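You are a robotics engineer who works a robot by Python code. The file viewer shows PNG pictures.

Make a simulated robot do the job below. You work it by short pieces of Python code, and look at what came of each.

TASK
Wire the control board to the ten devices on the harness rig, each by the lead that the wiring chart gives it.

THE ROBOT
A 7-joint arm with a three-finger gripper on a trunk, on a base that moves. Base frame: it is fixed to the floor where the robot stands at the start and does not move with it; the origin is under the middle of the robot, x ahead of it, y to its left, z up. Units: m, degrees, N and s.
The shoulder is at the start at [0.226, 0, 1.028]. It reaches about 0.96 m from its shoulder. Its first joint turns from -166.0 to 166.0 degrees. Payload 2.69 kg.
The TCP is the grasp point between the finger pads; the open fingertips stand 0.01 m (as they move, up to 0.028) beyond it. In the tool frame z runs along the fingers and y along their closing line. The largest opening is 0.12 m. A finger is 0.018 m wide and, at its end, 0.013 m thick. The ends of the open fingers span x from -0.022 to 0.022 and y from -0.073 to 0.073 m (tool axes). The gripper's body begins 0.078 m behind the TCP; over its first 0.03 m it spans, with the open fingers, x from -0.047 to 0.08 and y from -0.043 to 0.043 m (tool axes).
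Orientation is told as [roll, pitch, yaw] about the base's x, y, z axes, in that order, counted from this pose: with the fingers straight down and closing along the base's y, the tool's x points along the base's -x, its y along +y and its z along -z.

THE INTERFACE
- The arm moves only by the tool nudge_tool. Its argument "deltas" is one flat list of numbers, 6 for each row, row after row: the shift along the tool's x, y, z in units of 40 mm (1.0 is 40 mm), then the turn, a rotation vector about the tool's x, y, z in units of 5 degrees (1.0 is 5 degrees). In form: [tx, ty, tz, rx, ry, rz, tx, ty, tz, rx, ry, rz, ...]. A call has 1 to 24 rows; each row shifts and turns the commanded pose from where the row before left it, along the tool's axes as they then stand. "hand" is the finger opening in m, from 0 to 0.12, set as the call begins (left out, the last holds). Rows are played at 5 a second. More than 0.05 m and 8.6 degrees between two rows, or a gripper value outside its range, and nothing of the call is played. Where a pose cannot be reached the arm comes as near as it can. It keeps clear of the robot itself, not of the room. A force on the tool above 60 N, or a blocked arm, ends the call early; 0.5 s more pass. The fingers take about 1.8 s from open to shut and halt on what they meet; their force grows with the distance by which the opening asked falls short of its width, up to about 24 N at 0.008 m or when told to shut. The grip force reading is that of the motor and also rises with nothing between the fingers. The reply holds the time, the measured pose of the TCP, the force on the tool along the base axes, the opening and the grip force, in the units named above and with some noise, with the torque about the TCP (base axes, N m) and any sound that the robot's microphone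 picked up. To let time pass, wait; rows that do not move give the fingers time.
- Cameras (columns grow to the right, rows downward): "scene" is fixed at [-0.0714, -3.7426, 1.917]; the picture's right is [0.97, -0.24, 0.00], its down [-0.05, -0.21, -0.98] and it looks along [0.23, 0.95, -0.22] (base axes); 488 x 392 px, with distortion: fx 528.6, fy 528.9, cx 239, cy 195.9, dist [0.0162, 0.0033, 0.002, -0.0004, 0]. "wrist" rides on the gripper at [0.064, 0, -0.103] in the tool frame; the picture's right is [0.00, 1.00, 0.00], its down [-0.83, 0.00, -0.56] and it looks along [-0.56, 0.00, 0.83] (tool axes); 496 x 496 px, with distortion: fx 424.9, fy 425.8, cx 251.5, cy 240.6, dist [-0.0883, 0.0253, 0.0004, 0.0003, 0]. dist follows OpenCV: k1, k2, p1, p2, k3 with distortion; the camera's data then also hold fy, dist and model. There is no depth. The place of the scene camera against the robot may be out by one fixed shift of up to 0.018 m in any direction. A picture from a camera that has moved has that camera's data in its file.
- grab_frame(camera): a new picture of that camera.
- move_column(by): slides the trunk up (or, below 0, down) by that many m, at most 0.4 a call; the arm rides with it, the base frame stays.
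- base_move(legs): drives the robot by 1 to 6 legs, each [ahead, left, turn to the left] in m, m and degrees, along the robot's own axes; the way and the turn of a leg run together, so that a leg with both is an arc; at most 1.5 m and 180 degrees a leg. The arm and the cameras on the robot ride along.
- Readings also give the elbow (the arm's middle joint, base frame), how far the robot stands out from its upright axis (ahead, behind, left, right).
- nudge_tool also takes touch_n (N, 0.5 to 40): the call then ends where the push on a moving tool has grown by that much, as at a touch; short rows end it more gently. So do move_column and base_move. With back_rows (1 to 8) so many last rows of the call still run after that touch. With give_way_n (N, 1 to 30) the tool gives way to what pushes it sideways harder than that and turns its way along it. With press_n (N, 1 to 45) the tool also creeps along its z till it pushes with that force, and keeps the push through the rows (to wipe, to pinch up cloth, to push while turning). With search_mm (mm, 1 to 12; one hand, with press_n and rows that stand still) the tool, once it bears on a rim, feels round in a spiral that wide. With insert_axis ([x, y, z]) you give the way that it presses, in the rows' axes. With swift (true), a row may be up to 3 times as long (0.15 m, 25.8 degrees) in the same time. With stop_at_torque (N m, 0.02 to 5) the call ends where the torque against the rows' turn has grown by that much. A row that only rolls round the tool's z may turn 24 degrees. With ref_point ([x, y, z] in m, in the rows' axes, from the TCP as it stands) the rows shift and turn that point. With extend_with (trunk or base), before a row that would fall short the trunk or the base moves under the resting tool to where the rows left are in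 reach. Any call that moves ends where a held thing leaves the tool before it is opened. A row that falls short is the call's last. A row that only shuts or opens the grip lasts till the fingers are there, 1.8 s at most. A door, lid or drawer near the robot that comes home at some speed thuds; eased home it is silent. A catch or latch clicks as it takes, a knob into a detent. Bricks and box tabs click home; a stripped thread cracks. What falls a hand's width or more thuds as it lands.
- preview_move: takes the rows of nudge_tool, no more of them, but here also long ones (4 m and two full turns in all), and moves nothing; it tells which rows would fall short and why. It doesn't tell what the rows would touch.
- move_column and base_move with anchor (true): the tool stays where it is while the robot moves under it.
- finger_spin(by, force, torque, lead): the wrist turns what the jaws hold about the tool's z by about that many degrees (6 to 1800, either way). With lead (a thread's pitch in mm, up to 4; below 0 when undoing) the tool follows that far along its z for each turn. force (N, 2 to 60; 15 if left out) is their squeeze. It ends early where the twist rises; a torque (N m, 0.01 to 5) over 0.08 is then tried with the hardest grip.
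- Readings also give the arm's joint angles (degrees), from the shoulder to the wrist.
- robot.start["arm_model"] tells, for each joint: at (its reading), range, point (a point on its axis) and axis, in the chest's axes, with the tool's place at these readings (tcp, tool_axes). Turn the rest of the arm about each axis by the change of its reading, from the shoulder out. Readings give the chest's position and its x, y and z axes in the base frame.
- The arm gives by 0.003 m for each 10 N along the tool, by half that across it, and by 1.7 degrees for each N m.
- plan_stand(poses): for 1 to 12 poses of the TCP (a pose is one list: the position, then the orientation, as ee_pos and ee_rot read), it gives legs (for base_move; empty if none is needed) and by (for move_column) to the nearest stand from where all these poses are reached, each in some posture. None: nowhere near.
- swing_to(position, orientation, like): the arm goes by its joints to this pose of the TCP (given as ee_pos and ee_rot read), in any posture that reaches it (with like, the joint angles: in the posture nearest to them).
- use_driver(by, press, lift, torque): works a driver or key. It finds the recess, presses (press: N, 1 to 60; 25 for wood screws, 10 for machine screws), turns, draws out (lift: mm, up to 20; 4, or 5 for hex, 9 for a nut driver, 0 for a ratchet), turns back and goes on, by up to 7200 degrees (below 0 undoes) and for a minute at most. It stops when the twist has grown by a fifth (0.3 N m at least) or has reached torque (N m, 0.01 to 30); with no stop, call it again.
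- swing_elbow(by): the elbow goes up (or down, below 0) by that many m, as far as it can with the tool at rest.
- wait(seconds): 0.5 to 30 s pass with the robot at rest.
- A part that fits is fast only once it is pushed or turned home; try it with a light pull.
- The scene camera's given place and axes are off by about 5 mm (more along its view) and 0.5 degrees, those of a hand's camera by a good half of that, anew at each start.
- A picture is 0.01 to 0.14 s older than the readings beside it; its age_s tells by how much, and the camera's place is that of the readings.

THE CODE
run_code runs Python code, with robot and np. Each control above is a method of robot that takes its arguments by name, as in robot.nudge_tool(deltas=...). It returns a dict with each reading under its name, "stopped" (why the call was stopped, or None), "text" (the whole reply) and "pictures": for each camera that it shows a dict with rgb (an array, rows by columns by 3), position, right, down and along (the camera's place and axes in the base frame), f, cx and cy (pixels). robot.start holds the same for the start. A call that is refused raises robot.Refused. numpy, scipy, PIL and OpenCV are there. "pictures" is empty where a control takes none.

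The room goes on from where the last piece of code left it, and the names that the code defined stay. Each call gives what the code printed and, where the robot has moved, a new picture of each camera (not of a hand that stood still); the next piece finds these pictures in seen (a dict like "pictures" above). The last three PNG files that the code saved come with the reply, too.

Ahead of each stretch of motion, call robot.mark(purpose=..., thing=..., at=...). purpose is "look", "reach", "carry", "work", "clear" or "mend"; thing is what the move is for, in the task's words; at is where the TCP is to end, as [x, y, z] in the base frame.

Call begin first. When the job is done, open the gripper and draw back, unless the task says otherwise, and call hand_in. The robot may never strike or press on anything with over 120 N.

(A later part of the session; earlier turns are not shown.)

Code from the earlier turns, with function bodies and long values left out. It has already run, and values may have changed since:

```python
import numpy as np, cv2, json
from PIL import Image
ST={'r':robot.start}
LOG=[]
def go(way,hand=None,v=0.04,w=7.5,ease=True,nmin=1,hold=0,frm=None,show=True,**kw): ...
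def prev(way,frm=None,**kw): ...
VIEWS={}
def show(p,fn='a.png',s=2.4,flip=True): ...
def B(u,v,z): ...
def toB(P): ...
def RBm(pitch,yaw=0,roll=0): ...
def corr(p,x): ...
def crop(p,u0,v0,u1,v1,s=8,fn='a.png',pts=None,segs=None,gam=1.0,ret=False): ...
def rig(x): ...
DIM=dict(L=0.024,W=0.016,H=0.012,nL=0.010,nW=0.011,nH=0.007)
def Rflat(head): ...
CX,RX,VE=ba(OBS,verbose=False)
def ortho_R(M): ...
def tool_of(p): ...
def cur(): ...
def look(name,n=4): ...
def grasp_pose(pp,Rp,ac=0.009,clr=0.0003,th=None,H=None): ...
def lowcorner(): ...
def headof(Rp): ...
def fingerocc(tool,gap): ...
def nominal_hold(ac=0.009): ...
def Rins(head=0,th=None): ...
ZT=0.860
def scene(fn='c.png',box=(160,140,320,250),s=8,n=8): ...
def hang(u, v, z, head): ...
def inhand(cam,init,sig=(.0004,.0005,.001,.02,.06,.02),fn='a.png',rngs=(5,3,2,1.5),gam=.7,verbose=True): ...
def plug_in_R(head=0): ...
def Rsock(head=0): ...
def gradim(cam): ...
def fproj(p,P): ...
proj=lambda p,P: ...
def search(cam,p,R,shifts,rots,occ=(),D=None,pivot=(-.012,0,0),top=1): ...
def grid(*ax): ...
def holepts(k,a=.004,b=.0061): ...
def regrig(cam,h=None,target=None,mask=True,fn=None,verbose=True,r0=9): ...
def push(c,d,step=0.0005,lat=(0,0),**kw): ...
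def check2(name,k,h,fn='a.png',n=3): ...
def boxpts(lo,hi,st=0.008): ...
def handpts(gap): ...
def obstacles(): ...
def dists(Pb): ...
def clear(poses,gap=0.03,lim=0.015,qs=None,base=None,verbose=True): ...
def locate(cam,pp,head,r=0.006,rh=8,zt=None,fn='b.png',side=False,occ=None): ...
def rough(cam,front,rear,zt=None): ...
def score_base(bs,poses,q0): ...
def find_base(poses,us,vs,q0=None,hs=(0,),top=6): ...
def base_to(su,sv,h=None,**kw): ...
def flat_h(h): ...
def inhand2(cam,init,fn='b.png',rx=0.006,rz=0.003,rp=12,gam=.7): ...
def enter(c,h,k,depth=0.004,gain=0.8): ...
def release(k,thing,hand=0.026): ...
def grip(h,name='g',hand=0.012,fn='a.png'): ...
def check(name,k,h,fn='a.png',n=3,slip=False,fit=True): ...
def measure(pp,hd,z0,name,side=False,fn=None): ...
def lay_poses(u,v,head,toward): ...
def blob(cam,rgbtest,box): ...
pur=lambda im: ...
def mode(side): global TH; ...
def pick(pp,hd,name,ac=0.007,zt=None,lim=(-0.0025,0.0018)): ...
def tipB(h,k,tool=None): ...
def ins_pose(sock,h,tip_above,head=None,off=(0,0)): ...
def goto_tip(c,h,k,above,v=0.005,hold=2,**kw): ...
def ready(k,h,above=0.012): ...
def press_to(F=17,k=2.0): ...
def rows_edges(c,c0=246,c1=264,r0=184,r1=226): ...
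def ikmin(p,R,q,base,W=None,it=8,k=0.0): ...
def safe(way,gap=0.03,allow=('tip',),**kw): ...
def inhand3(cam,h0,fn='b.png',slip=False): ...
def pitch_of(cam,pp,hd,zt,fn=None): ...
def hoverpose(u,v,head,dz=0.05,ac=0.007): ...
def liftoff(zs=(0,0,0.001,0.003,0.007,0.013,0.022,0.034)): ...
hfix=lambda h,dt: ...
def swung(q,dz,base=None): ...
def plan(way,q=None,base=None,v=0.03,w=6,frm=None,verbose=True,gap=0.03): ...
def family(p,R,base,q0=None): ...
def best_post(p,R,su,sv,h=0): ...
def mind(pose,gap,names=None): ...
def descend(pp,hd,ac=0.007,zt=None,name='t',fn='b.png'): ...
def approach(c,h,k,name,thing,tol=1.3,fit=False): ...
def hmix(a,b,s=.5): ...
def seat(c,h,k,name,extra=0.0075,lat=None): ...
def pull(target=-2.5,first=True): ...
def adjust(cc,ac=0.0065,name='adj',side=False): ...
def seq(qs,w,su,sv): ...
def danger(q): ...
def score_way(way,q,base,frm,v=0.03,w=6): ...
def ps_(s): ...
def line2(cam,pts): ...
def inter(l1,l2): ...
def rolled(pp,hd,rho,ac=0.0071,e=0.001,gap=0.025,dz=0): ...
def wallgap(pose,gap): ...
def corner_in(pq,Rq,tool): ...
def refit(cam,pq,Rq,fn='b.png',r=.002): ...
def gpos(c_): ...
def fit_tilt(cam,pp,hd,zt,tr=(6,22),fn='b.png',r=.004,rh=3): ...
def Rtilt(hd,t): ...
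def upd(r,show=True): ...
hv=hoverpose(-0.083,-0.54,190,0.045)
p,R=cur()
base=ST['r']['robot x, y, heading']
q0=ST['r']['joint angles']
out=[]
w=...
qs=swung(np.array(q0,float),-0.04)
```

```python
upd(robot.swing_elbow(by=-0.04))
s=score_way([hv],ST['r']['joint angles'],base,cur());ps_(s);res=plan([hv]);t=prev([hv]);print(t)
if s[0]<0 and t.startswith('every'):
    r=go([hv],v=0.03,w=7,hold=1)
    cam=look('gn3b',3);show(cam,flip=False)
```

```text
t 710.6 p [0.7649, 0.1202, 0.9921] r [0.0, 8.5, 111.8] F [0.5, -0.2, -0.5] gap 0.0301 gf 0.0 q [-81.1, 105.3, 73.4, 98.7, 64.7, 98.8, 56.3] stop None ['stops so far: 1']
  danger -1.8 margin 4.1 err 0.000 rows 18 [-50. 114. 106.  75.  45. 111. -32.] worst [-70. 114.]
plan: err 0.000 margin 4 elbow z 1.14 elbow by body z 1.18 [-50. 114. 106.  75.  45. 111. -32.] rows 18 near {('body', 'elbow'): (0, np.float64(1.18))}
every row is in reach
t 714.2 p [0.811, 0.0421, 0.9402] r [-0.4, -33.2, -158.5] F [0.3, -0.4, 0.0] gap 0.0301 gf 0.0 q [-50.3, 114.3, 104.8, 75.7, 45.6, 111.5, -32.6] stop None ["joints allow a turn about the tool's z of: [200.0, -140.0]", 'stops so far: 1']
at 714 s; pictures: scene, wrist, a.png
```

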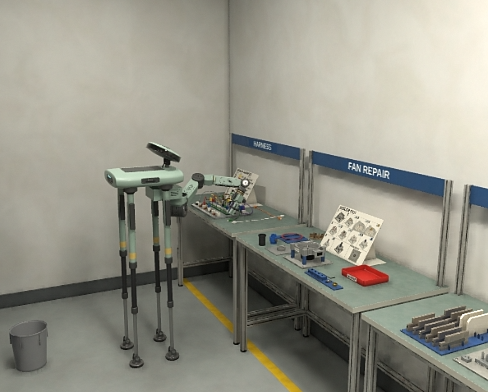

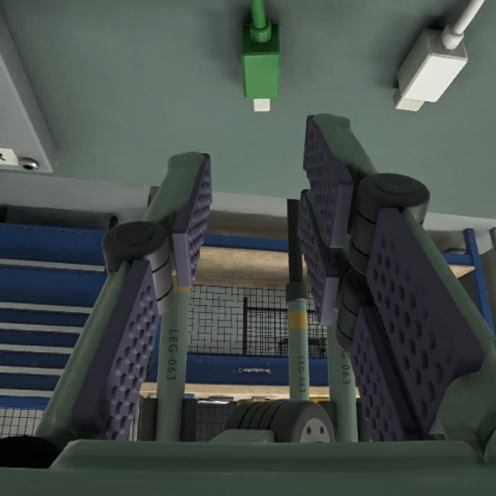

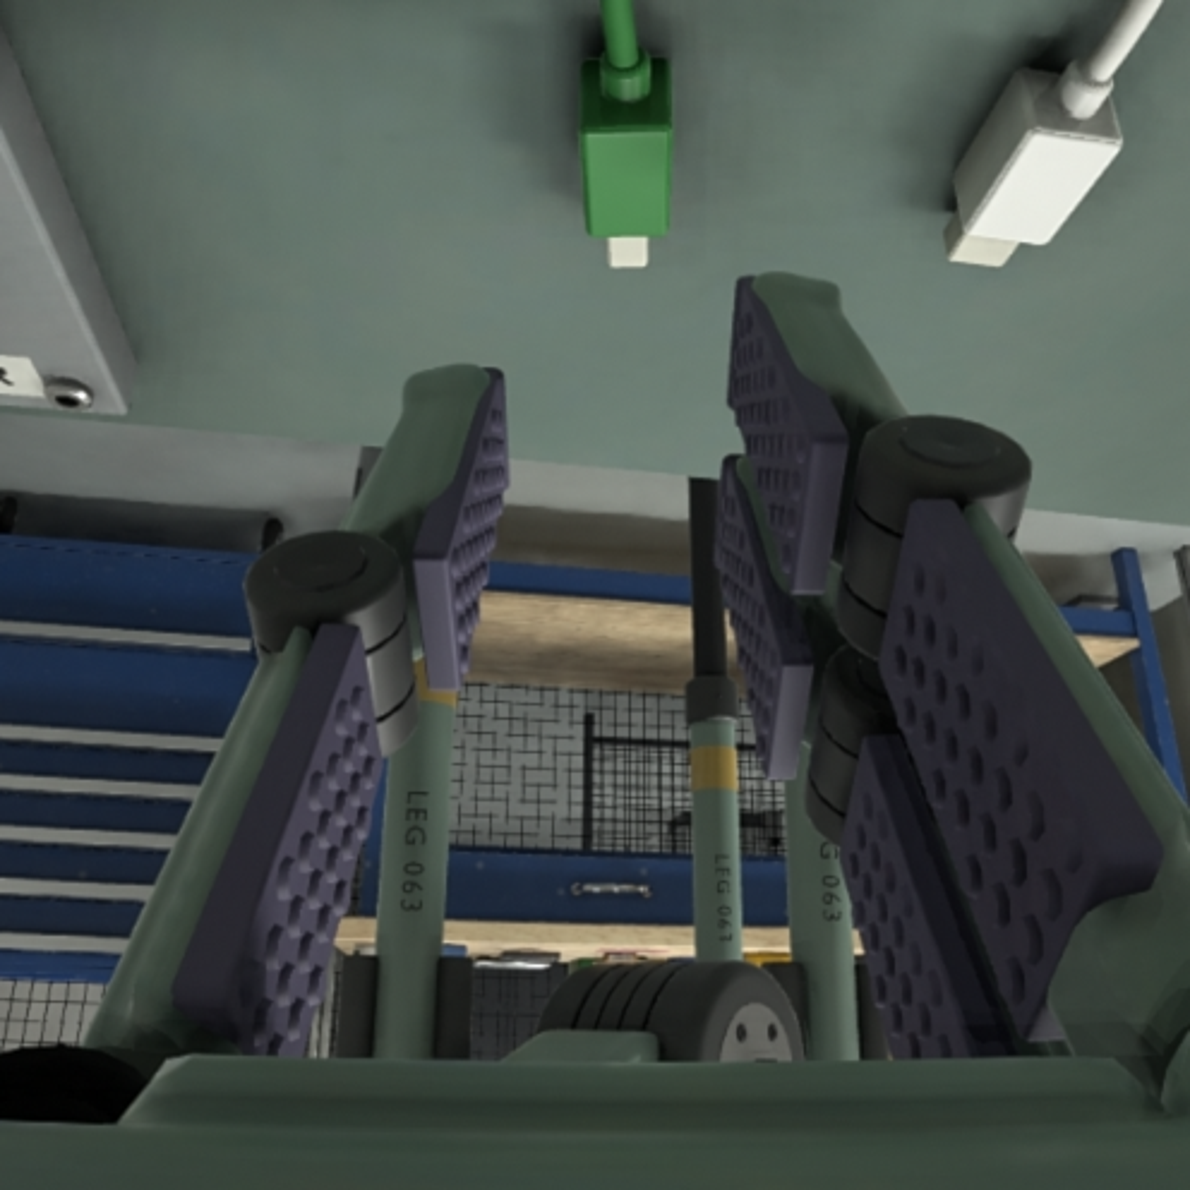

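```python
mode(True)
pp,hd=rough(cam,(261.5,97),(261,54),zt=ZT+0.004);print(toB(pp),hd)
pp,hd=locate(cam,pp,hd,r=0.006,rh=8);pq,Rq,tu=pitch_of(cam,pp,hd,ZT)
if tu<3.5:
    G,Rt=grasp_pose(pp,Rflat(hd),ac=0.0075,clr=0);print(prev([(G,Rt)]))
    robot.mark(purpose='mend',thing='dropped green plug',at=list(G))
    HOLD=pick(pp,hd,'gn3',ac=0.0078,lim=(-0.0013,0.0012))
```

```text
[-0.0791 -0.5423  0.875 ] -168.16651823711405
search score 0.534 [1.1137 0.0974 0.    ] (0, 0, np.float64(1.0))
fit n 108 rms 0.37 d [-0.14 -0.03 -0.  ] [-0.  -0.  -0.2] sd [0.14 0.04 0.1 ] [0.1 0.1 0.2] {}
plug at [-0.08   -0.5428  0.8677] heading -167.4
search score 0.540 [-0.1  -0.01  0.  ] (0, np.float64(2.0), 0)
fit n 106 rms 0.38 d [-0.44 -0.03  0.16] [-0.   0.8  0. ] sd [0.2  0.05 0.14] [0.2 0.5 0.2] {}
tail up 2.8
every row is in reach
t 717.7 p [0.8142, 0.0424, 0.8953] r [0.1, -39.9, -156.1] F [0.1, -0.1, 0.0] gap 0.0301 gf 0.1 q [-47.0, 108.2, 108.6, 70.3, 45.2, 113.8, -33.3] stop stopped in row 15: the force on the tool changed by as much as was asked; the commanded pose now lies on the row's line, as far along as the tool got ["joints allow a turn about the tool's z of: [200.0, -150.0]", 'stops so far: 1', "stopped in row 15: the force on the tool changed by as much as was asked; the commanded pose now lies on the row's line, as far along as the tool got"]
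corner [-0.0526 -0.5506  0.8598]
search score 0.615 [ 0.5 -1.3  0. ] (0, 0, np.float64(-1.0))
fit n 99 rms 0.35 d [-0.41 -0.32  0.04] [ 0.   0.  -0.3] sd [0.27 0.04 0.1 ] [0.1 0.1 0.3] {}
plug at [-0.0804 -0.541   0.8672] heading -168.7
finger corner a,lat,h [8.9 0.1 8.6]
t 718.5 p [0.8142, 0.0424, 0.8953] r [0.1, -39.8, -156.1] F [0.3, 0.5, -0.2] gap 0.014 gf 11.2 q [-47.0, 108.2, 108.6, 70.3, 45.2, 113.7, -33.3] stop None ['mean force: [-0.18, -0.3, 0.01]', "joints allow a turn about the tool's z of: [200.0, -150.0]", 'stops so far: 1']
search score 0.581 [0.   0.   0.45] (0, np.float64(1.5), 0)
in hand [-2.   -0.04 38.43] tip [-9.31 -0.04 44.95] turn [-0.1  1.7  0.1] finger corner a,h [8.8 8.2] W 13.53
at 719 s; pictures: scene, wrist, b.png, a.png
```

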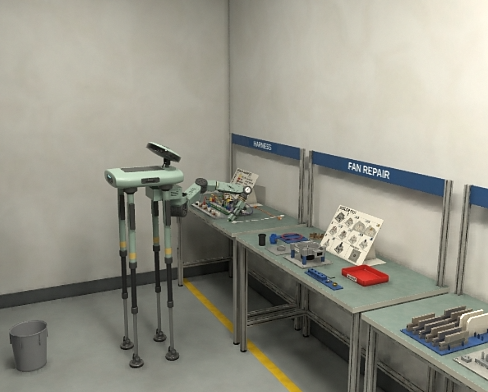

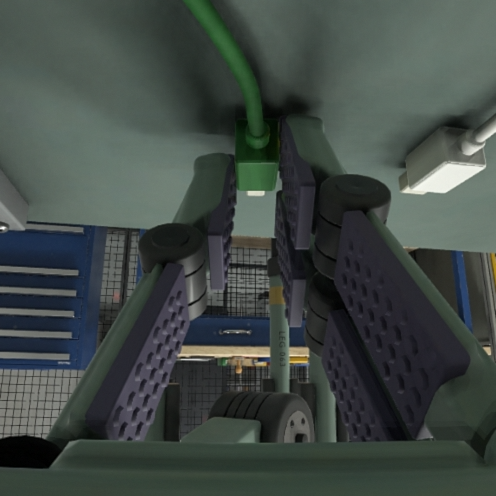

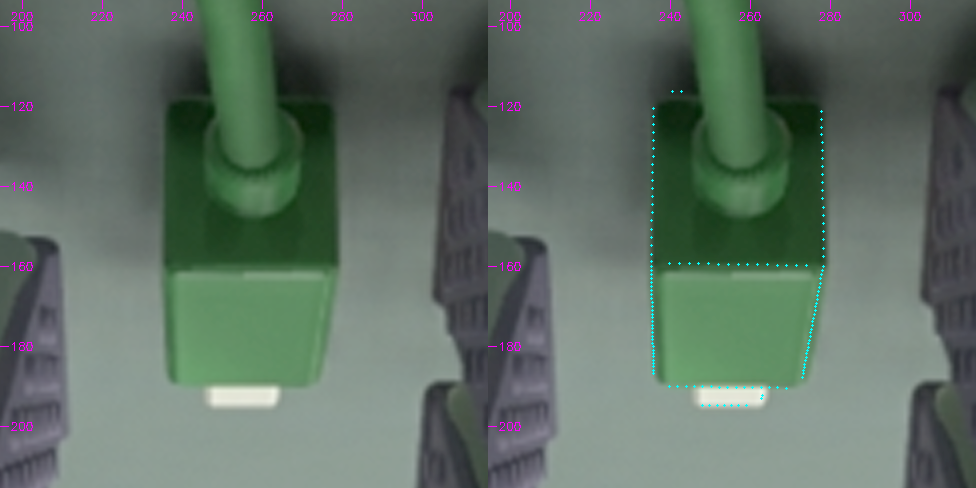

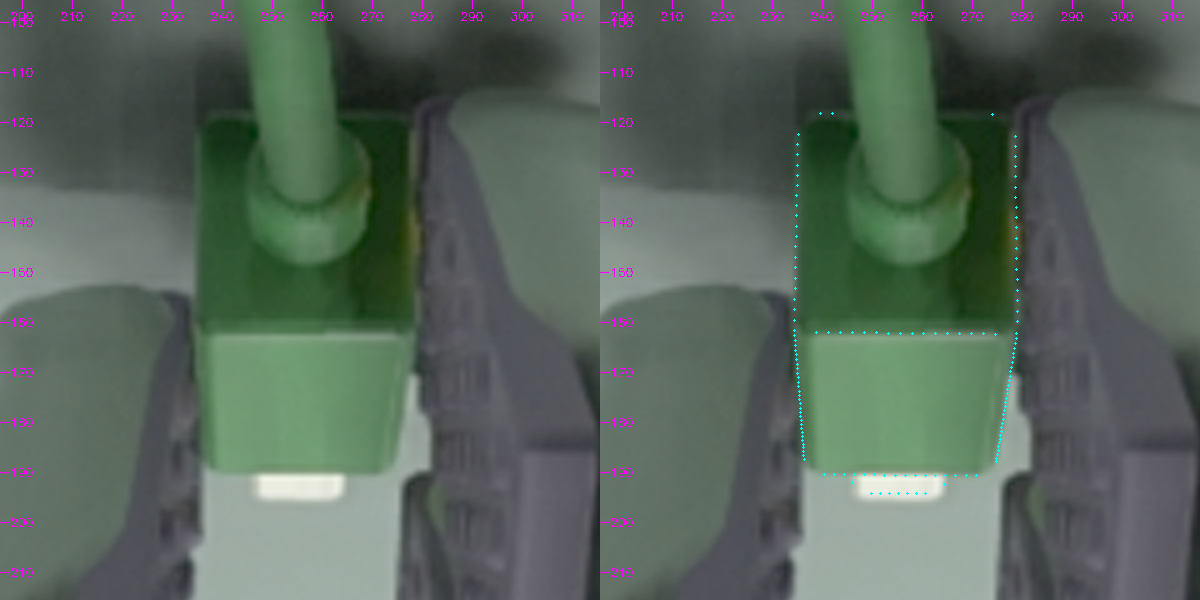

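```python
ST['head']=-90
robot.mark(purpose='carry',thing='green lead to WATER METER',at=list(ins_pose('WATER',HOLD,0.012)[0]))
liftoff();h2=inhand3(look('gn3l',3),HOLD);HOLD=hmix(HOLD,h2,.5)
print(mind(ins_pose('WATER',HOLD,-DIM['nL']),0.014))
q0=ST['r']['joint angles'];rd=ready('WATER',HOLD)[0];W_=[]
for w in ([(B(-0.06,-0.51,0.975),RBm(-15,150)),(B(-0.09,-0.44,0.995),RBm(20,105)),rd],
          [(B(-0.075,-0.49,0.965),RBm(-10,140)),(B(-0.10,-0.42,0.99),RBm(30,100)),rd],
          [(B(-0.085,-0.46,0.98),RBm(5,125)),rd]):
    s=score_way(w+[ins_pose('WATER',HOLD,-0.012)],q0,base,cur());ps_(s);print(prev(w)[:150]);W_.append((s[0],w))
```

```text
t 720.7 p [0.8144, 0.0428, 0.9304] r [0.1, -39.9, -156.1] F [0.3, -0.5, 0.6] gap 0.014 gf 11.0 q [-46.5, 112.2, 110.1, 69.3, 41.6, 115.2, -32.0] stop None ["joints allow a turn about the tool's z of: [200.0, -150.0]", 'stops so far: 1']
search score 0.624 [0.   0.   0.15] (0, np.float64(-0.5), 0)
in hand [-2.04 -0.04 38.42] tip [-9.36 -0.04 44.94] turn [-0.1  1.7  0.1] finger corner a,h [8.8 8.1] W 13.54
{'socket WATER': ('tip', 1.8), 'dev WATER': ('tip', -1.0)}
  danger 2.8 margin 0.1 err 0.000 rows 26 [-84.  84.  74.  77.  50. 106.  85.] worst [-69. 119.]
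every row is in reach
  danger 3.7 margin 0.1 err 0.000 rows 26 [-84.  84.  74.  77.  49. 106.  85.] worst [-70. 119.]
every row is in reach
  danger 2.1 margin 0.3 err 0.000 rows 26 [-84.  84.  74.  77.  50. 106.  85.] worst [-73. 116.]
every row is in reach
at 721 s; pictures: scene, wrist, b.png
```

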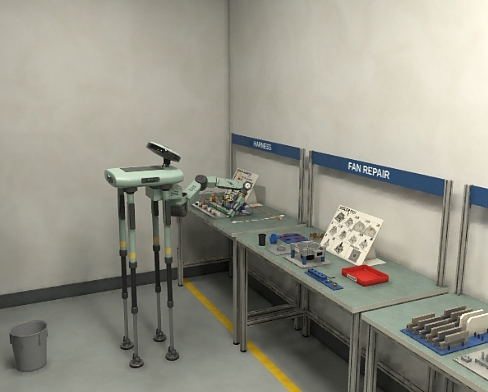

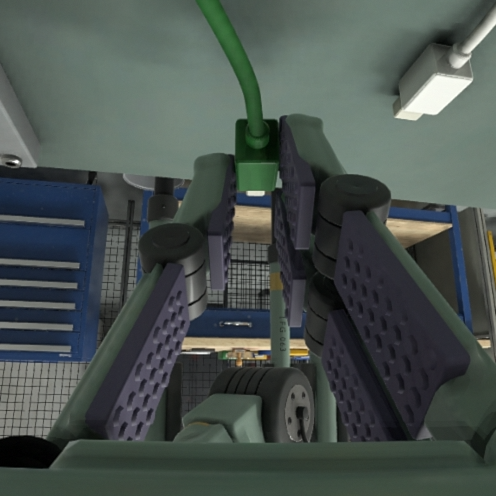

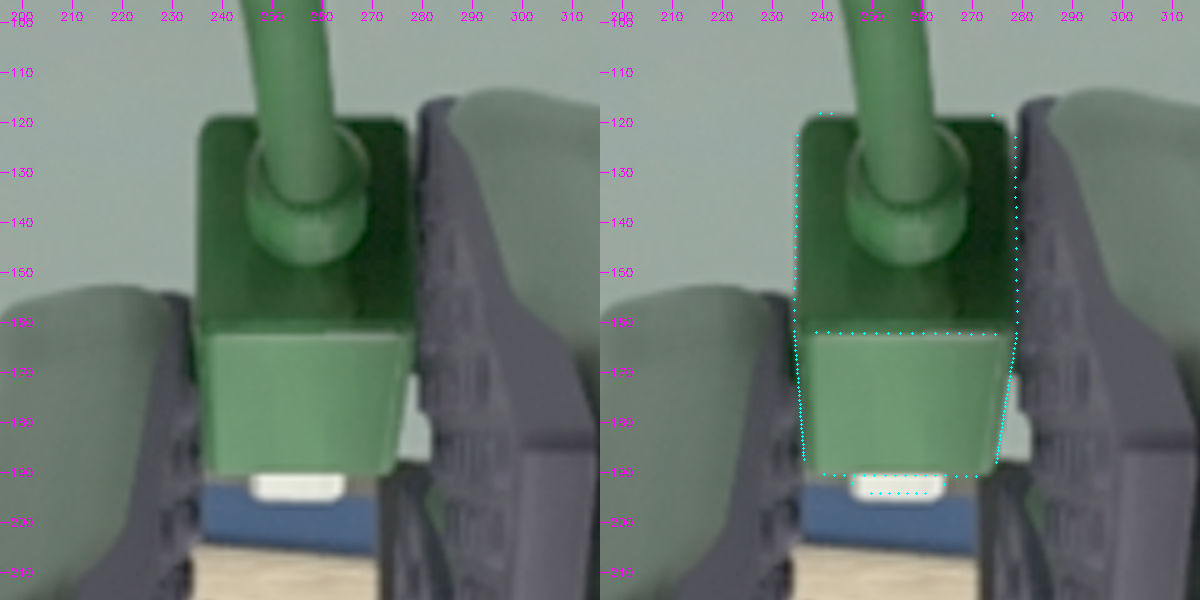

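```python
T_,Rt=ins_pose('WATER',HOLD,-DIM['nL']);nm,hp=handpts(0.014);Pb=toB(T_+hp@Rt.T)
lo=np.array([-.124,-0.378,.87]);hi=np.array([-.092,-.35,0.897]);print('clear',np.linalg.norm(np.maximum(np.maximum(lo-Pb,Pb-hi),0),axis=1).min())
base_to(-0.51,-0.56,anchor=True)
q0=ST['r']['joint angles'];base=ST['r']['robot x, y, heading'];W_=[]
for w in ([(B(-0.06,-0.51,0.975),RBm(-15,150)),(B(-0.09,-0.44,0.995),RBm(20,105)),rd],
          [(B(-0.085,-0.46,0.985),RBm(5,125)),rd]):
    s=score_way(w+[ins_pose('WATER',HOLD,-0.012)],q0,base,cur());ps_(s);print(prev(w)[:150]);W_.append((s[0],w))
```

```text
clear 0.002124803511707541
t 723.2 p [0.814, 0.0412, 0.9301] r [0.1, -39.8, -156.2] F [0.8, 0.8, 0.1] gap 0.014 gf 11.4 q [-42.8, 113.3, 107.5, 77.3, 36.5, 109.6, -43.1] stop None ['stops so far: 1']
shoulder [-0.5114 -0.5611  1.028 ]
  danger -0.2 margin 3.0 err 0.000 rows 26 [-86.  79.  71.  95.  52.  99.  72.] worst [-70. 115.]
every row is in reach
  danger 1.1 margin 5.3 err 0.000 rows 26 [-86.  79.  72.  95.  52.  99.  72.] worst [-70. 116.]
every row is in reach
at 723 s; pictures: scene, wrist
```

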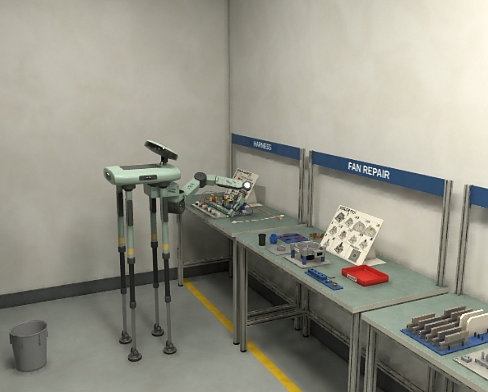

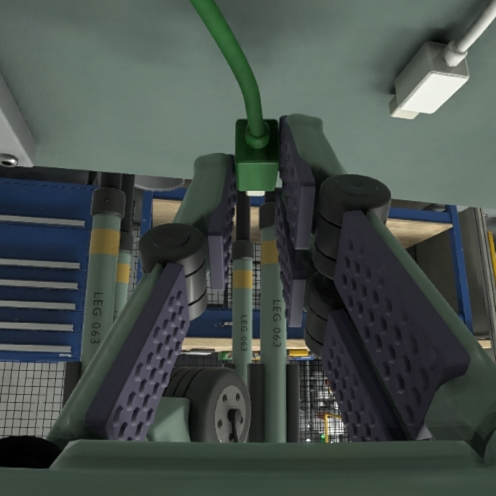

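```python
w=W_[0][1];res=plan(w,gap=0.014)
if not [k for k in res if k[0]!='body']:
    r=go(w,v=0.025,w=6.5,hold=2)
    c,h=check('wtd','WATER',HOLD)
```

```text
plan: err 0.000 margin 3 elbow z 1.00 elbow by body z 1.20 [-85.  83.  67.  93.  47. 101.  69.] rows 24 near {('body', 'elbow'): (0, np.float64(1.2))}
t 725.4 p [0.8058, 0.0637, 0.9676] r [1.3, -18.3, 167.0] F [-0.5, 0.0, -0.5] gap 0.0099 gf 0.1 q [-53.0, 117.6, 91.3, 94.0, 56.3, 104.3, -16.5] stop stopped in row 9: the held thing left the tool; the commanded pose is now the measured one ["joints allow a turn about the tool's z of: [190.0, -160.0]", 'stops so far: 1', 'stopped in row 9: the held thing left the tool; the commanded pose is now the measured one']
Traceback (most recent call last):
  File "code247", line 3, in <module>
    r=go(w,v=0.025,w=6.5,hold=2)
  File "code5", line 49, in go
    r=upd(robot.nudge_tool(**a),show)
  File "code239", line 4, in upd
    if r['stopped'] and ('held thing left' in r['stopped'] or 'blocked' in r['stopped']): raise RuntimeError(r['stopped'])
                                                                                          ^^^^^^^^^^^^^^^^^^^^^^^^^^^^^^^^
RuntimeError: stopped in row 9: the held thing left the tool; the commanded pose is now the measured one
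at 725 s; pictures: scene, wrist
```

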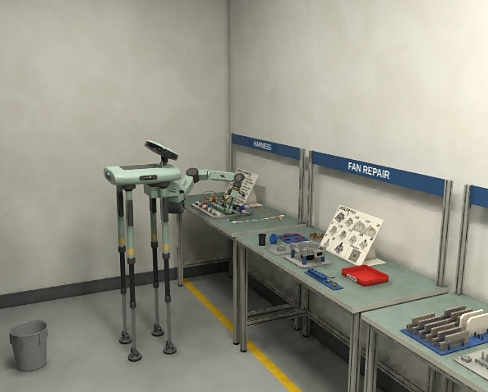

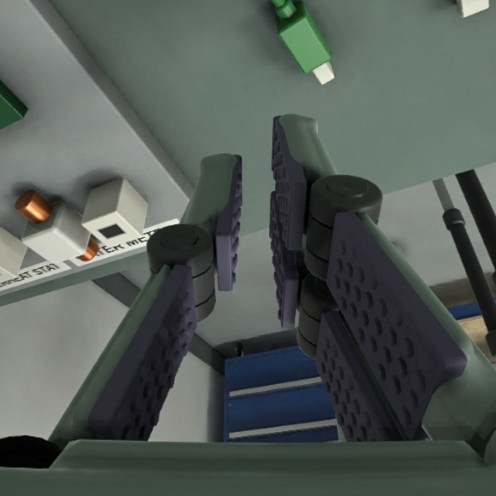

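```python
cam=look('gn_lost2',3)
prevg=1;start=None
for i,r in enumerate(LOG):
    g=r.get('finger_gap',1);held=r.get('grip_force',0)>3
    if held and start is None: start=i
    if not held and start is not None:
        seg=LOG[start:i];print('t %.0f-%.0f'%(seg[0]['time_s'],r['time_s']),'gaps',sorted(set(x['finger_gap'] for x in seg)),'gf',[round(x['grip_force']) for x in seg][:9],'LOST' if r['stopped'] and 'left' in r['stopped'] else '');start=None
print([(n,v['gap']) for n,v in VIEWS.items() if v['gap']<0.0185 and n[-1] in 'gl' or n.startswith('w') and v['gap']<0.0185])
```

```text
t 24-26 gaps [0.0161] gf [17] LOST
t 30-71 gaps [0.0159] gf [10, 9, 10, 9, 9, 9, 10, 9, 10] 
t 86-102 gaps [0.0159, 0.016, 0.0167] gf [9, 9, 9, 9, 9, 24, 24] 
t 112-155 gaps [0.0161] gf [9, 10, 10, 9, 10, 9, 9, 9, 10] 
t 166-199 gaps [0.014] gf [10, 10, 10, 10, 10, 24, 24, 24, 24] 
t 213-215 gaps [0.0161] gf [8] LOST
t 220-250 gaps [0.0161] gf [8, 10, 10, 10, 9, 10, 10, 9, 24] 
t 260-284 gaps [0.016] gf [8, 10, 10, 9, 9, 9, 10, 9, 24] 
t 294-340 gaps [0.016] gf [9, 10, 9, 9, 9, 9, 9, 9, 9] 
t 353-370 gaps [0.0139, 0.0143] gf [10, 10, 11, 11, 10, 11, 24, 24, 24] 
t 380-426 gaps [0.0162] gf [9, 9, 9, 10, 10, 9, 9, 10, 9] 
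t 438-458 gaps [0.0159, 0.0165] gf [9, 9, 9, 9, 9, 9, 9, 24, 24] 
t 468-508 gaps [0.0158] gf [10, 9, 9, 9, 9, 9, 9, 10, 10] 
t 519-540 gaps [0.0161] gf [9, 9, 9, 10, 10, 9, 10, 9, 24] 
t 555-593 gaps [0.0161, 0.0162, 0.0164, 0.0167] gf [9, 9, 10, 9, 10, 9, 9, 9, 9] 
t 604-623 gaps [0.0159] gf [10, 9, 9, 10, 9, 9, 9, 24, 24] 
t 638-644 gaps [0.0176, 0.018] gf [14, 13, 13] 
t 648-685 gaps [0.0161, 0.0162] gf [10, 10, 9, 9, 10, 9, 9, 10, 9] 
t 693-703 gaps [0.0141] gf [10, 10, 10, 10] LOST
t 718-725 gaps [0.014] gf [11, 11, 11] LOST
[('w8', 0.0161), ('w9', 0.0078), ('w11', 0.0159), ('w12', 0.0159), ('w13', 0.0159), ('w14', 0.0159), ('w15', 0.0159), ('w16', 0.0159), ('w17', 0.0159), ('w18', 0.0159), ('w18b', 0.0159), ('w19', 0.0159), ('w20', 0.0159), ('w21', 0.0159), ('w22', 0.0159), ('w23', 0.0159), ('w24', 0.0159), ('w28', 0.016), ('w29', 0.0167), ('w30', 0.0167), ('w31', 0.0159), ('w32', 0.0159), ('w35', 0.0161), ('w36', 0.0161), ('w37', 0.0161), ('w38', 0.0161), ('w39_0', 0.0161), ('w39_in', 0.0161), ('w40', 0.0161), ('w43g', 0.014), ('w44', 0.014), ('w45_0', 0.014), ('w45_in', 0.014), ('w46', 0.014), ('w47', 0.014), ('w48', 0.014), ('w49', 0.014), ('w50', 0.014), ('w51', 0.014), ('w52', 0.014), ('w55g', 0.0161), ('w56', 0.0124), ('bl2g', 0.0161), ('bl_hang', 0.0161), ('bl3g', 0.016), ('br1g', 0.016), ('br_hang', 0.016), ('br2g', 0.0143), ('bk1g', 0.0162), ('bk_hang', 0.0162), ('bk2g', 0.0159), ('rd1g', 0.0158), ('rd_hang', 0.0158), ('rd2g', 0.0161), ('grg', 0.0162), ('grl', 0.0162), ('gr2g', 0.0159), ('gr2l', 0.0159), ('gng', 0.0162), ('gnl', 0.0162), ('gn2g', 0.0141), ('gn2l', 0.0141), ('wta', 0.0141), ('wtb', 0.0096), ('wtc_0', 0.0096), ('wtc_in', 0.0096), ('gn3g', 0.014), ('gn3l', 0.014)]
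at 725 s; pictures: none, as the robot has not moved
```

```python
from PIL import ImageDraw
def mont(names,box=(215,105,305,215),s=4,fn='a.png',per=5):
    ims=[]
    for n in names:
        a=Image.fromarray(crop(corr(VIEWS[n],CX),*box,s,None,ret=True,gam=.6));ImageDraw.Draw(a).text((40,25),n,fill=(255,255,0));ims.append(np.array(a))
    while len(ims)%per: ims.append(ims[0]*0)
    Image.fromarray(np.vstack([np.hstack(ims[i:i+per]) for i in range(0,len(ims),per)])).save(fn)
mont(['w43g','w44','br2g','gn2l','gn3l','w8','w55g','bl2g','bk1g','gnl'])
```

```text
at 725 s; pictures: a.png
```

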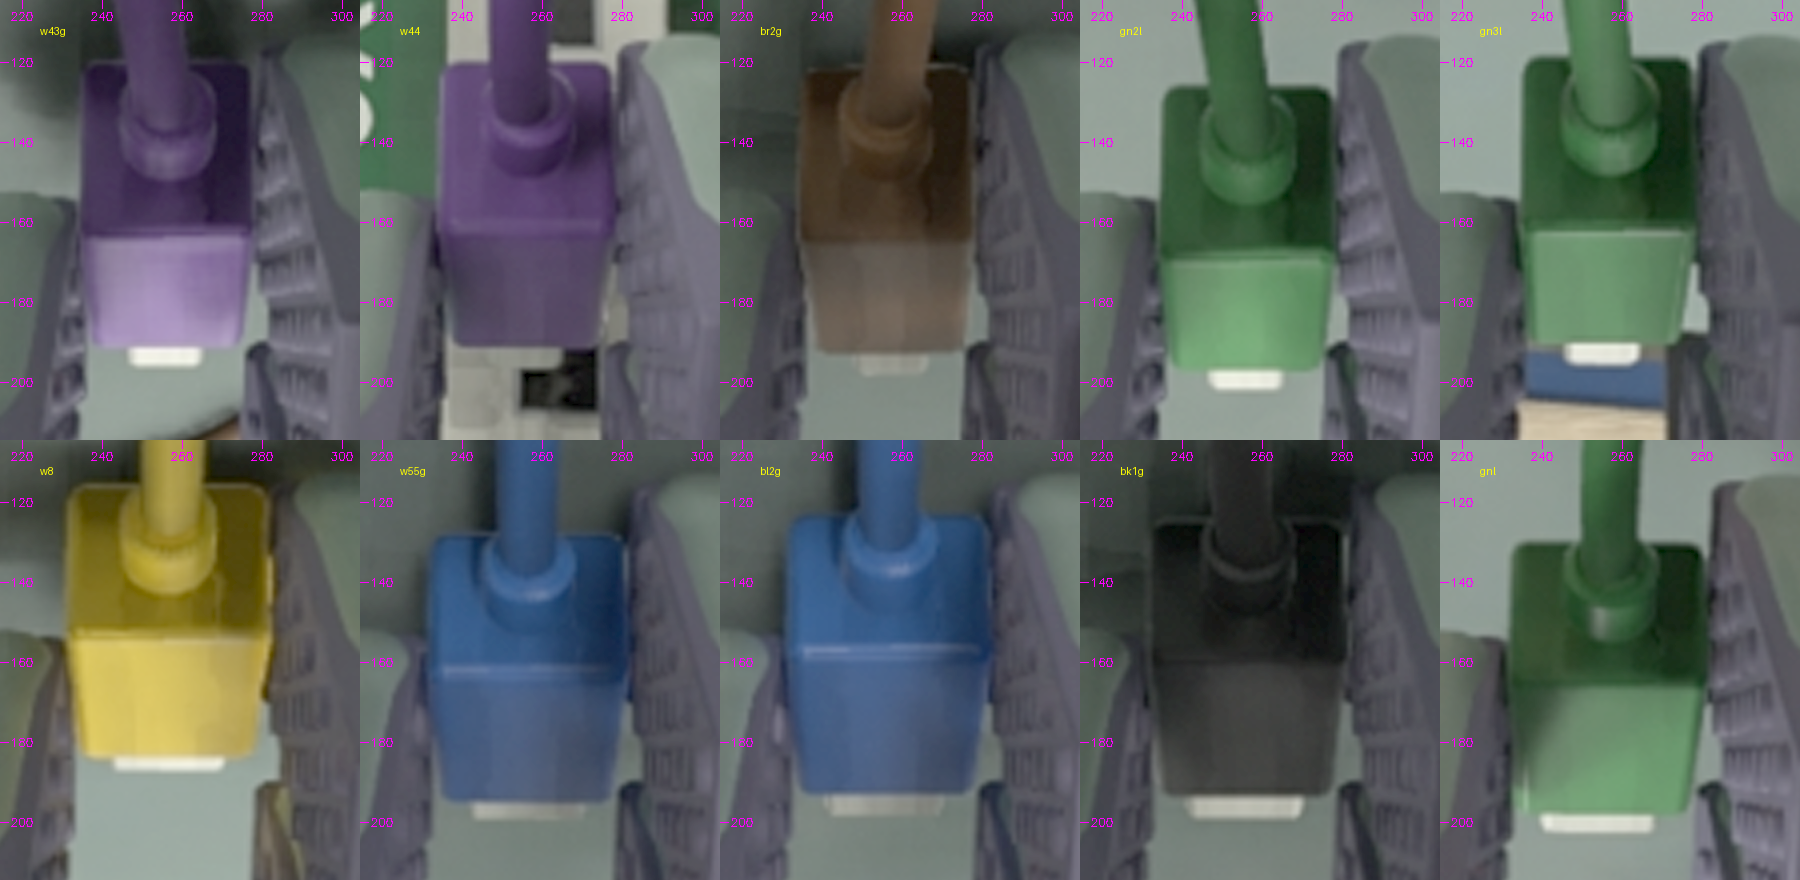

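```python
pp,hd=rough(cam,(319,66),(291,22),zt=ZT+0.004);print(toB(pp),hd)
pp,hd=locate(cam,pp,hd,r=0.007,rh=10,fn='c.png')
u,v,_=toB(pp);hv=hoverpose(u,v,hd,0.026,ac=0.0075)
robot.mark(purpose='mend',thing='dropped green plug',at=list(hoverpose(u,v,hd,0)[0]))
s=score_way([hv],ST['r']['joint angles'],base,cur());ps_(s);res=plan([hv]);t=prev([hv]);print(t)
if s[0]<0 and t.startswith('every'):
    go([hv],hand=0.028,v=0.025,w=6,hold=1)
    cam=look('gn4b',3);pp,hd=locate(cam,pp,hd,r=0.005,rh=8);pq,Rq,tu=pitch_of(cam,pp,hd,ZT)
```

```text
[-0.0751 -0.5387  0.875 ] -168.6388217812378
search score 0.516 [ 0.3056 -0.4634  0.    ] (0, 0, np.float64(-1.0))
fit n 148 rms 0.33 d [-0.12  0.34 -0.  ] [-0.   0.  -0.4] sd [0.11 0.06 0.1 ] [0.1 0.1 0.3] {}
plug at [-0.0753 -0.5384  0.8677] heading -170.0
  danger -6.8 margin 2.3 err 0.000 rows 8 [-41. 110. 105.  74.  41. 113. -42.] worst [-51. 117.]
plan: err 0.000 margin 2 elbow z 1.14 elbow by body z 0.00 [-41. 110. 105.  74.  41. 113. -42.] rows 8 near {}
every row is in reach
t 727.2 p [0.8199, 0.0479, 0.9193] r [-0.2, -40.2, -158.3] F [-0.8, 0.1, -0.4] gap 0.0276 gf 0.0 q [-41.9, 109.7, 105.1, 75.0, 40.9, 112.6, -42.3] stop None ["joints allow a turn about the tool's z of: [210.0, -140.0]", 'stops so far: 1']
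search score 0.553 [ 0.0282 -2.1717  0.    ] (0, 0, np.float64(1.0))
fit n 104 rms 0.32 d [-0.96 -0.17  0.02] [ 0.   0.  -0.4] sd [0.2  0.05 0.1 ] [0.1 0.1 0.3] {}
plug at [-0.0748 -0.536   0.8677] heading -169.5
search score 0.593 [-0.1  -0.01  0.  ] (0, np.float64(2.0), 0)
fit n 104 rms 0.30 d [-0.54 -0.03  0.12] [ 0.   0.6 -0.2] sd [0.24 0.04 0.12] [0.2 0.4 0.3] {}
tail up 2.6
at 727 s; pictures: scene, wrist, c.png, b.png
```

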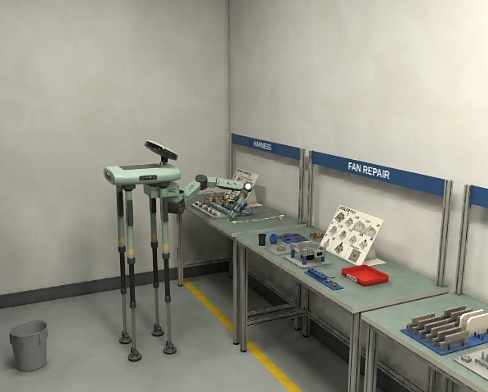

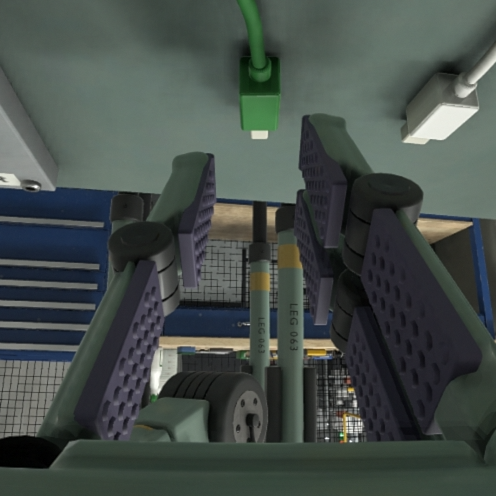

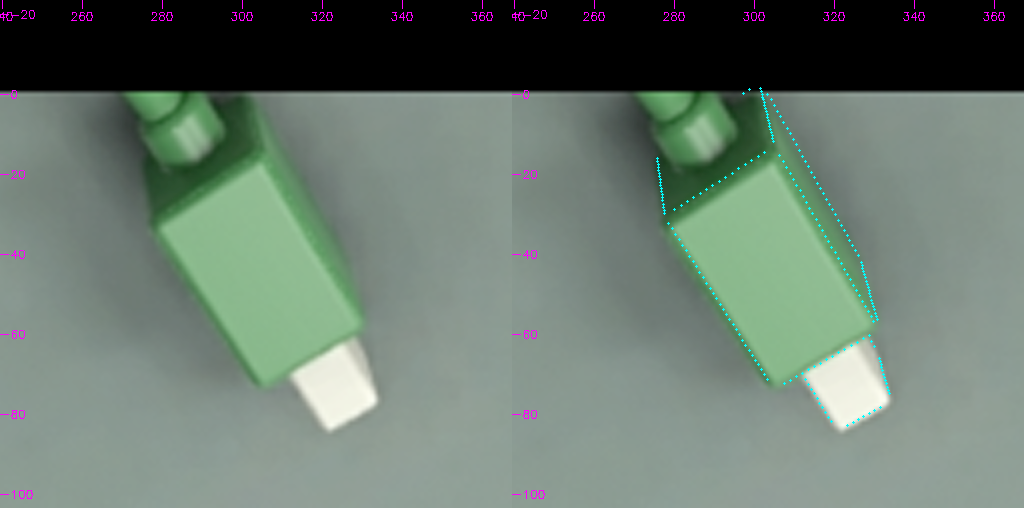

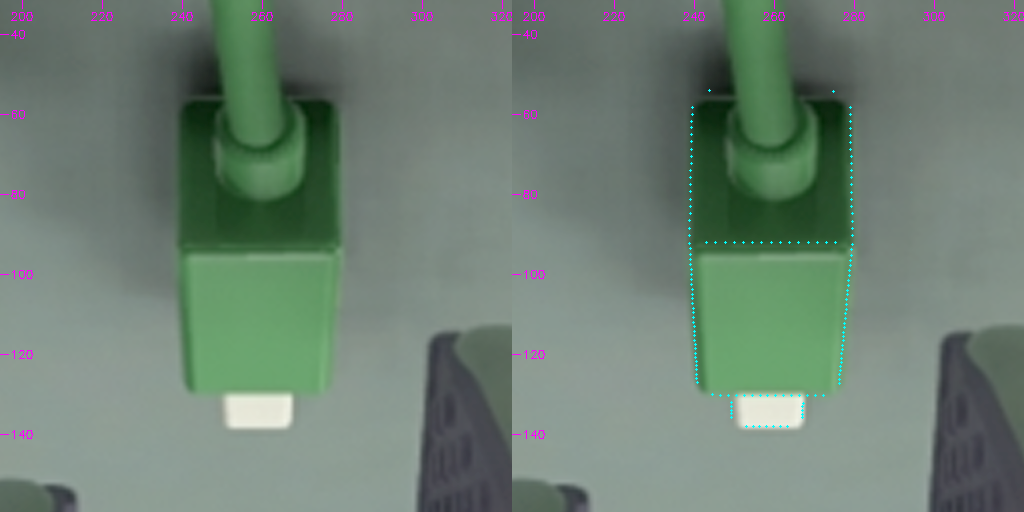

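```python
def pick(pp,hd,name,ac=0.007,zt=None,lim=(-0.0025,0.0018),short=0.0034):
    h,cc=descend(pp,hd,ac,zt,name+'t')
    if not ST['touched']: print('NO PROPER TOUCH');return None
    if not(lim[0]<cc[0]-ac<lim[1] and abs(cc[1])<0.004):
        adjust(cc,ac);h,cc=measure(*ST['pp'],lowcorner()[2]-0.0004,name+'a',fn='b.png')
    if lim[0]-.0005<cc[0]-ac<lim[1]+.0005 and abs(cc[1])<0.004: return grip(h,name+'g',hand=round(DIM['W']-short,4))
    print('NOT GRIPPED');return None
TH=37
HOLD=pick(pp,hd,'gn4',ac=0.0072,lim=(-0.0015,0.0014),short=0.0066)
if HOLD is not None:
    robot.mark(purpose='carry',thing='green lead to WATER METER',at=list(ins_pose('WATER',HOLD,0.012)[0]))
    liftoff();h2=inhand3(look('gn4l',3),HOLD);HOLD=hmix(HOLD,h2,.5)
    T_,Rt=ins_pose('WATER',HOLD,-DIM['nL']);nm,hp=handpts(0.014);Pb=toB(T_+hp@Rt.T)
    print('clear',np.linalg.norm(np.maximum(np.maximum(lo-Pb,Pb-hi),0),axis=1).min(),mind((T_,Rt),0.014))
    rd=ready('WATER',HOLD)[0];w=[(B(-0.06,-0.51,0.972),RBm(-15,150)),(B(-0.09,-0.44,0.992),RBm(20,105)),rd]
    ps_(score_way(w,ST['r']['joint angles'],base,cur()));print(prev(w))
```

```text
t 729.9 p [0.8199, 0.0453, 0.8959] r [-0.2, -37.2, -157.9] F [-0.4, 0.0, 0.9] gap 0.0276 gf 0.0 q [-43.4, 109.0, 105.4, 78.6, 43.3, 107.6, -43.0] stop stopped in row 11: the force on the tool changed by as much as was asked; the commanded pose now lies on the row's line, as far along as the tool got ["joints allow a turn about the tool's z of: [220.0, -140.0]", 'stops so far: 1', "stopped in row 11: the force on the tool changed by as much as was asked; the commanded pose now lies on the row's line, as far along as the tool got"]
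corner [-0.0462 -0.5476  0.8602]
search score 0.609 [1.4 0.5 0. ] (0, 0, np.float64(0.5))
fit n 102 rms 0.41 d [-1.14  0.21  0.07] [-0.  -0.   0.7] sd [0.25 0.04 0.1 ] [0.1 0.1 0.2] {}
plug at [-0.0749 -0.537   0.8677] heading -168.3
finger corner a,lat,h [8.1 1.  8.1]
t 730.9 p [0.8199, 0.0453, 0.8959] r [-0.2, -37.2, -157.9] F [0.0, -0.1, 0.3] gap 0.0141 gf 19.2 q [-43.4, 109.0, 105.4, 78.6, 43.3, 107.6, -43.0] stop None ['mean force: [-0.05, -0.29, 0.29]', "joints allow a turn about the tool's z of: [220.0, -140.0]", 'stops so far: 1']
search score 0.556 [0.  0.  0.3] (0, np.float64(1.5), 0)
in hand [-3.4   0.01 37.95] tip [-11.01   0.01  44.12] turn [-0.  2. -0.] finger corner a,h [8.1 7.6] W 13.49
t 732.9 p [0.8202, 0.0471, 0.9289] r [-0.1, -37.2, -157.9] F [0.0, 0.3, -0.9] gap 0.0141 gf 19.6 q [-43.5, 111.3, 103.5, 77.3, 41.3, 110.5, -43.3] stop None ["joints allow a turn about the tool's z of: [220.0, -140.0]", 'stops so far: 1']
search score 0.617 [0.   0.   0.15] (0, np.float64(-0.5), 0)
in hand [-3.41  0.01 37.97] tip [-11.     0.02  44.17] turn [ 0.   2.2 -0. ] finger corner a,h [8.1 7.6] W 13.59
clear 0.0023125263386927102 {'socket WATER': ('tip', 1.8), 'dev WATER': ('tip', -0.2)}
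  danger -4.4 margin 4.4 err 0.000 rows 24 [-83.  79.  65.  92.  48. 103.  68.] worst [-68. 112.]
every row is in reach
at 733 s; pictures: scene, wrist, a.png, b.png
```

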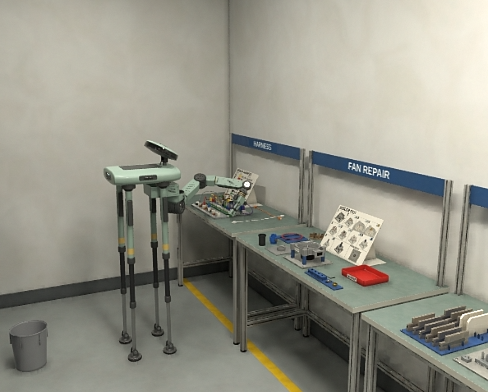

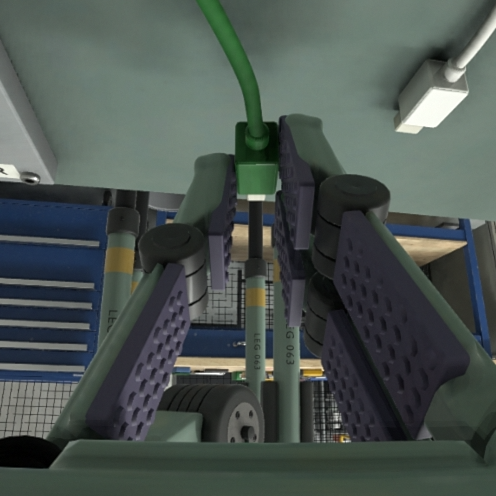

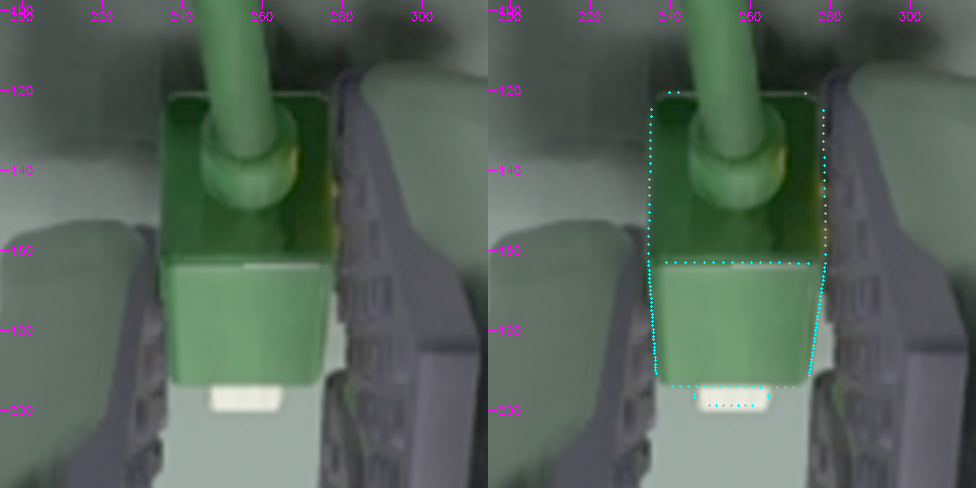

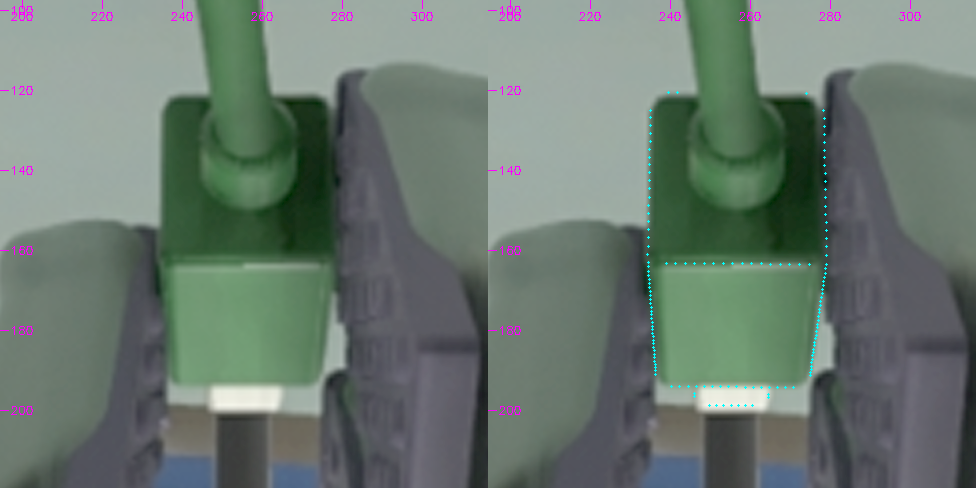

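```python
r=go(w,v=0.025,w=6.5,hold=2)
c,h=check('wtd','WATER',HOLD)
```

```text
t 736.0 p [0.7802, 0.1011, 0.9847] r [3.6, 5.3, 136.8] F [-0.1, 0.4, 0.1] gap 0.0141 gf 19.1 q [-72.4, 106.5, 72.8, 107.2, 63.9, 96.7, 14.6] stop None ["joints allow a turn about the tool's z of: [160.0, -70.0]", 'stops so far: 1']
t 738.5 p [0.7331, 0.1792, 0.9798] r [-0.5, 51.1, 101.6] F [1.1, -0.1, -0.1] gap 0.0141 gf 19.1 q [-84.1, 78.9, 63.7, 93.2, 48.1, 102.8, 66.6] stop None ['mean force: [0.08, -0.06, 0.1]', "joints allow a turn about the tool's z of: [110.0, -160.0]", 'stops so far: 1']
search score 0.538 [ 0.    0.   -0.45] (0, np.float64(-2.5), 0)
in hand [-3.5  -0.   37.83] tip [-11.39   0.    43.63] turn [ 0.  -0.7 -0. ] finger corner a,h [8.1 8.2] W 13.65
reg {'WATER': 40} rms 0.31 shift [-1.5   0.22  0.55] [-0.07  0.07 -0.05]
tip rel socket mm [-1.23 -1.82 45.  ] tilt [ 2.5 -0.2  0.4]
at 739 s; pictures: scene, wrist, a.png
```

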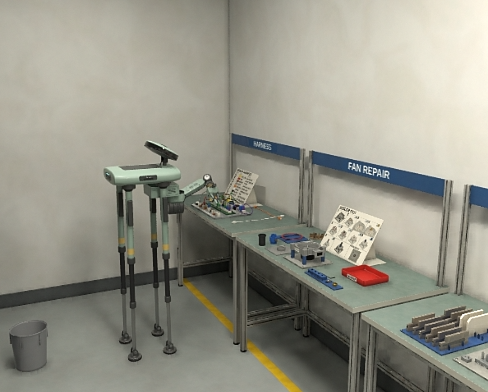

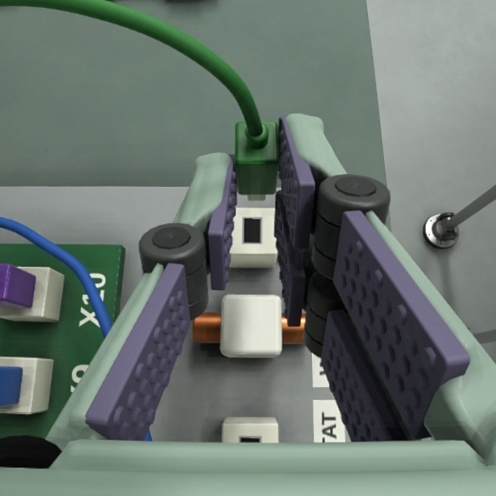

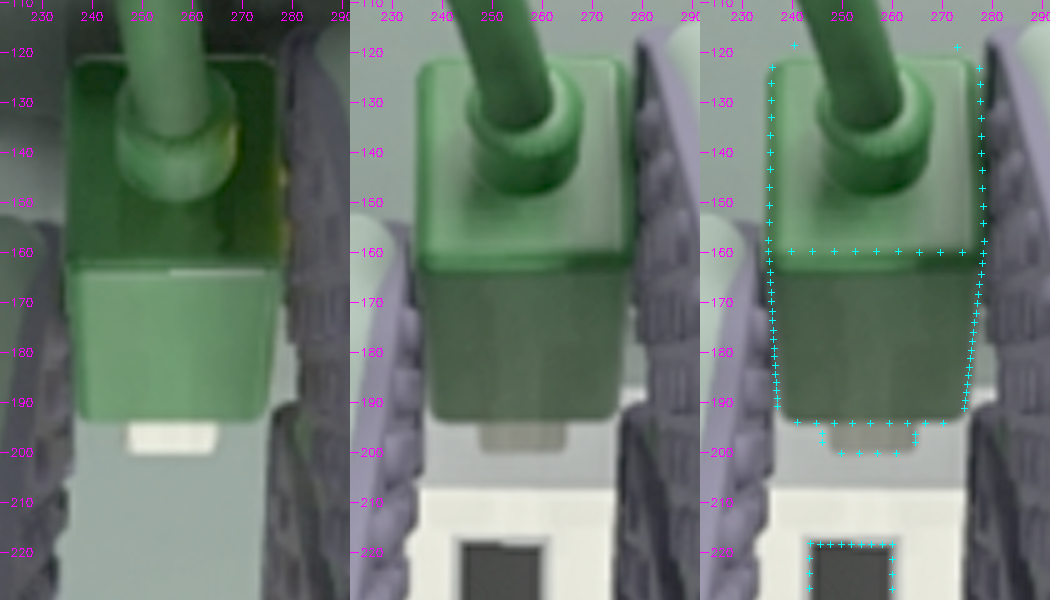

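```python
h=hmix(HOLD,h,.7)
goto_tip(c,h,'WATER',0.010,v=0.010,hold=2)
c,h=check('wte','WATER',h,fit=False)
c,h=approach(c,h,'WATER','wtf','green lead into WATER METER')
```

```text
t 740.0 p [0.7316, 0.1845, 0.9433] r [-0.2, 52.7, 101.4] F [-0.7, -0.5, 0.3] gap 0.0141 gf 19.1 q [-84.8, 75.1, 65.9, 93.0, 50.6, 102.8, 69.5] stop None ['mean force: [0.36, 0.37, -0.37]', "joints allow a turn about the tool's z of: [110.0, -190.0]", 'stops so far: 1']
reg {'WATER': 19} rms 0.68 shift [-0.47  0.08 -1.53] [-0.03  0.02 -0.03]
tip rel socket mm [-0.93 -0.03  7.44] tilt [ 0.3 -0.1  0. ]
t 740.9 p [0.7343, 0.1844, 0.9397] r [0.2, 53.0, 101.7] F [-0.5, -0.2, 0.3] gap 0.0141 gf 19.3 q [-84.7, 74.6, 66.2, 92.6, 50.7, 102.9, 69.8] stop None ['mean force: [0.38, 0.1, 0.25]', "joints allow a turn about the tool's z of: [110.0, -190.0]", 'stops so far: 1']
reg {'WATER': 10} rms 0.03 shift [-0.67  0.81 -0.37] [-0.03  0.03 -0.  ]
tip rel socket mm [-0.92  1.78  5.19] tilt [-0.1  0.2 -0.1]
t 743.3 p [0.7346, 0.1842, 0.9347] r [0.2, 53.0, 101.7] F [-0.7, -0.1, 0.4] gap 0.0141 gf 19.5 q [-84.7, 74.3, 66.4, 92.8, 51.0, 102.7, 69.9] stop stopped in row 9: the force on the tool changed by as much as was asked; the commanded pose now lies on the row's line, as far along as the tool got ["joints allow a turn about the tool's z of: [110.0, -190.0]", 'stops so far: 1', "stopped in row 9: the force on the tool changed by as much as was asked; the commanded pose now lies on the row's line, as far along as the tool got"]
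reg {'WATER': 7} rms 0.25 shift [-1.61 -3.39  1.47] [ 0.14  0.06 -0.02]
tip rel socket mm [ 0.66 -4.7   3.8 ] tilt [-0.3  0.2 -0.1]
at 743 s; pictures: scene, wrist, b.png, a.png
```

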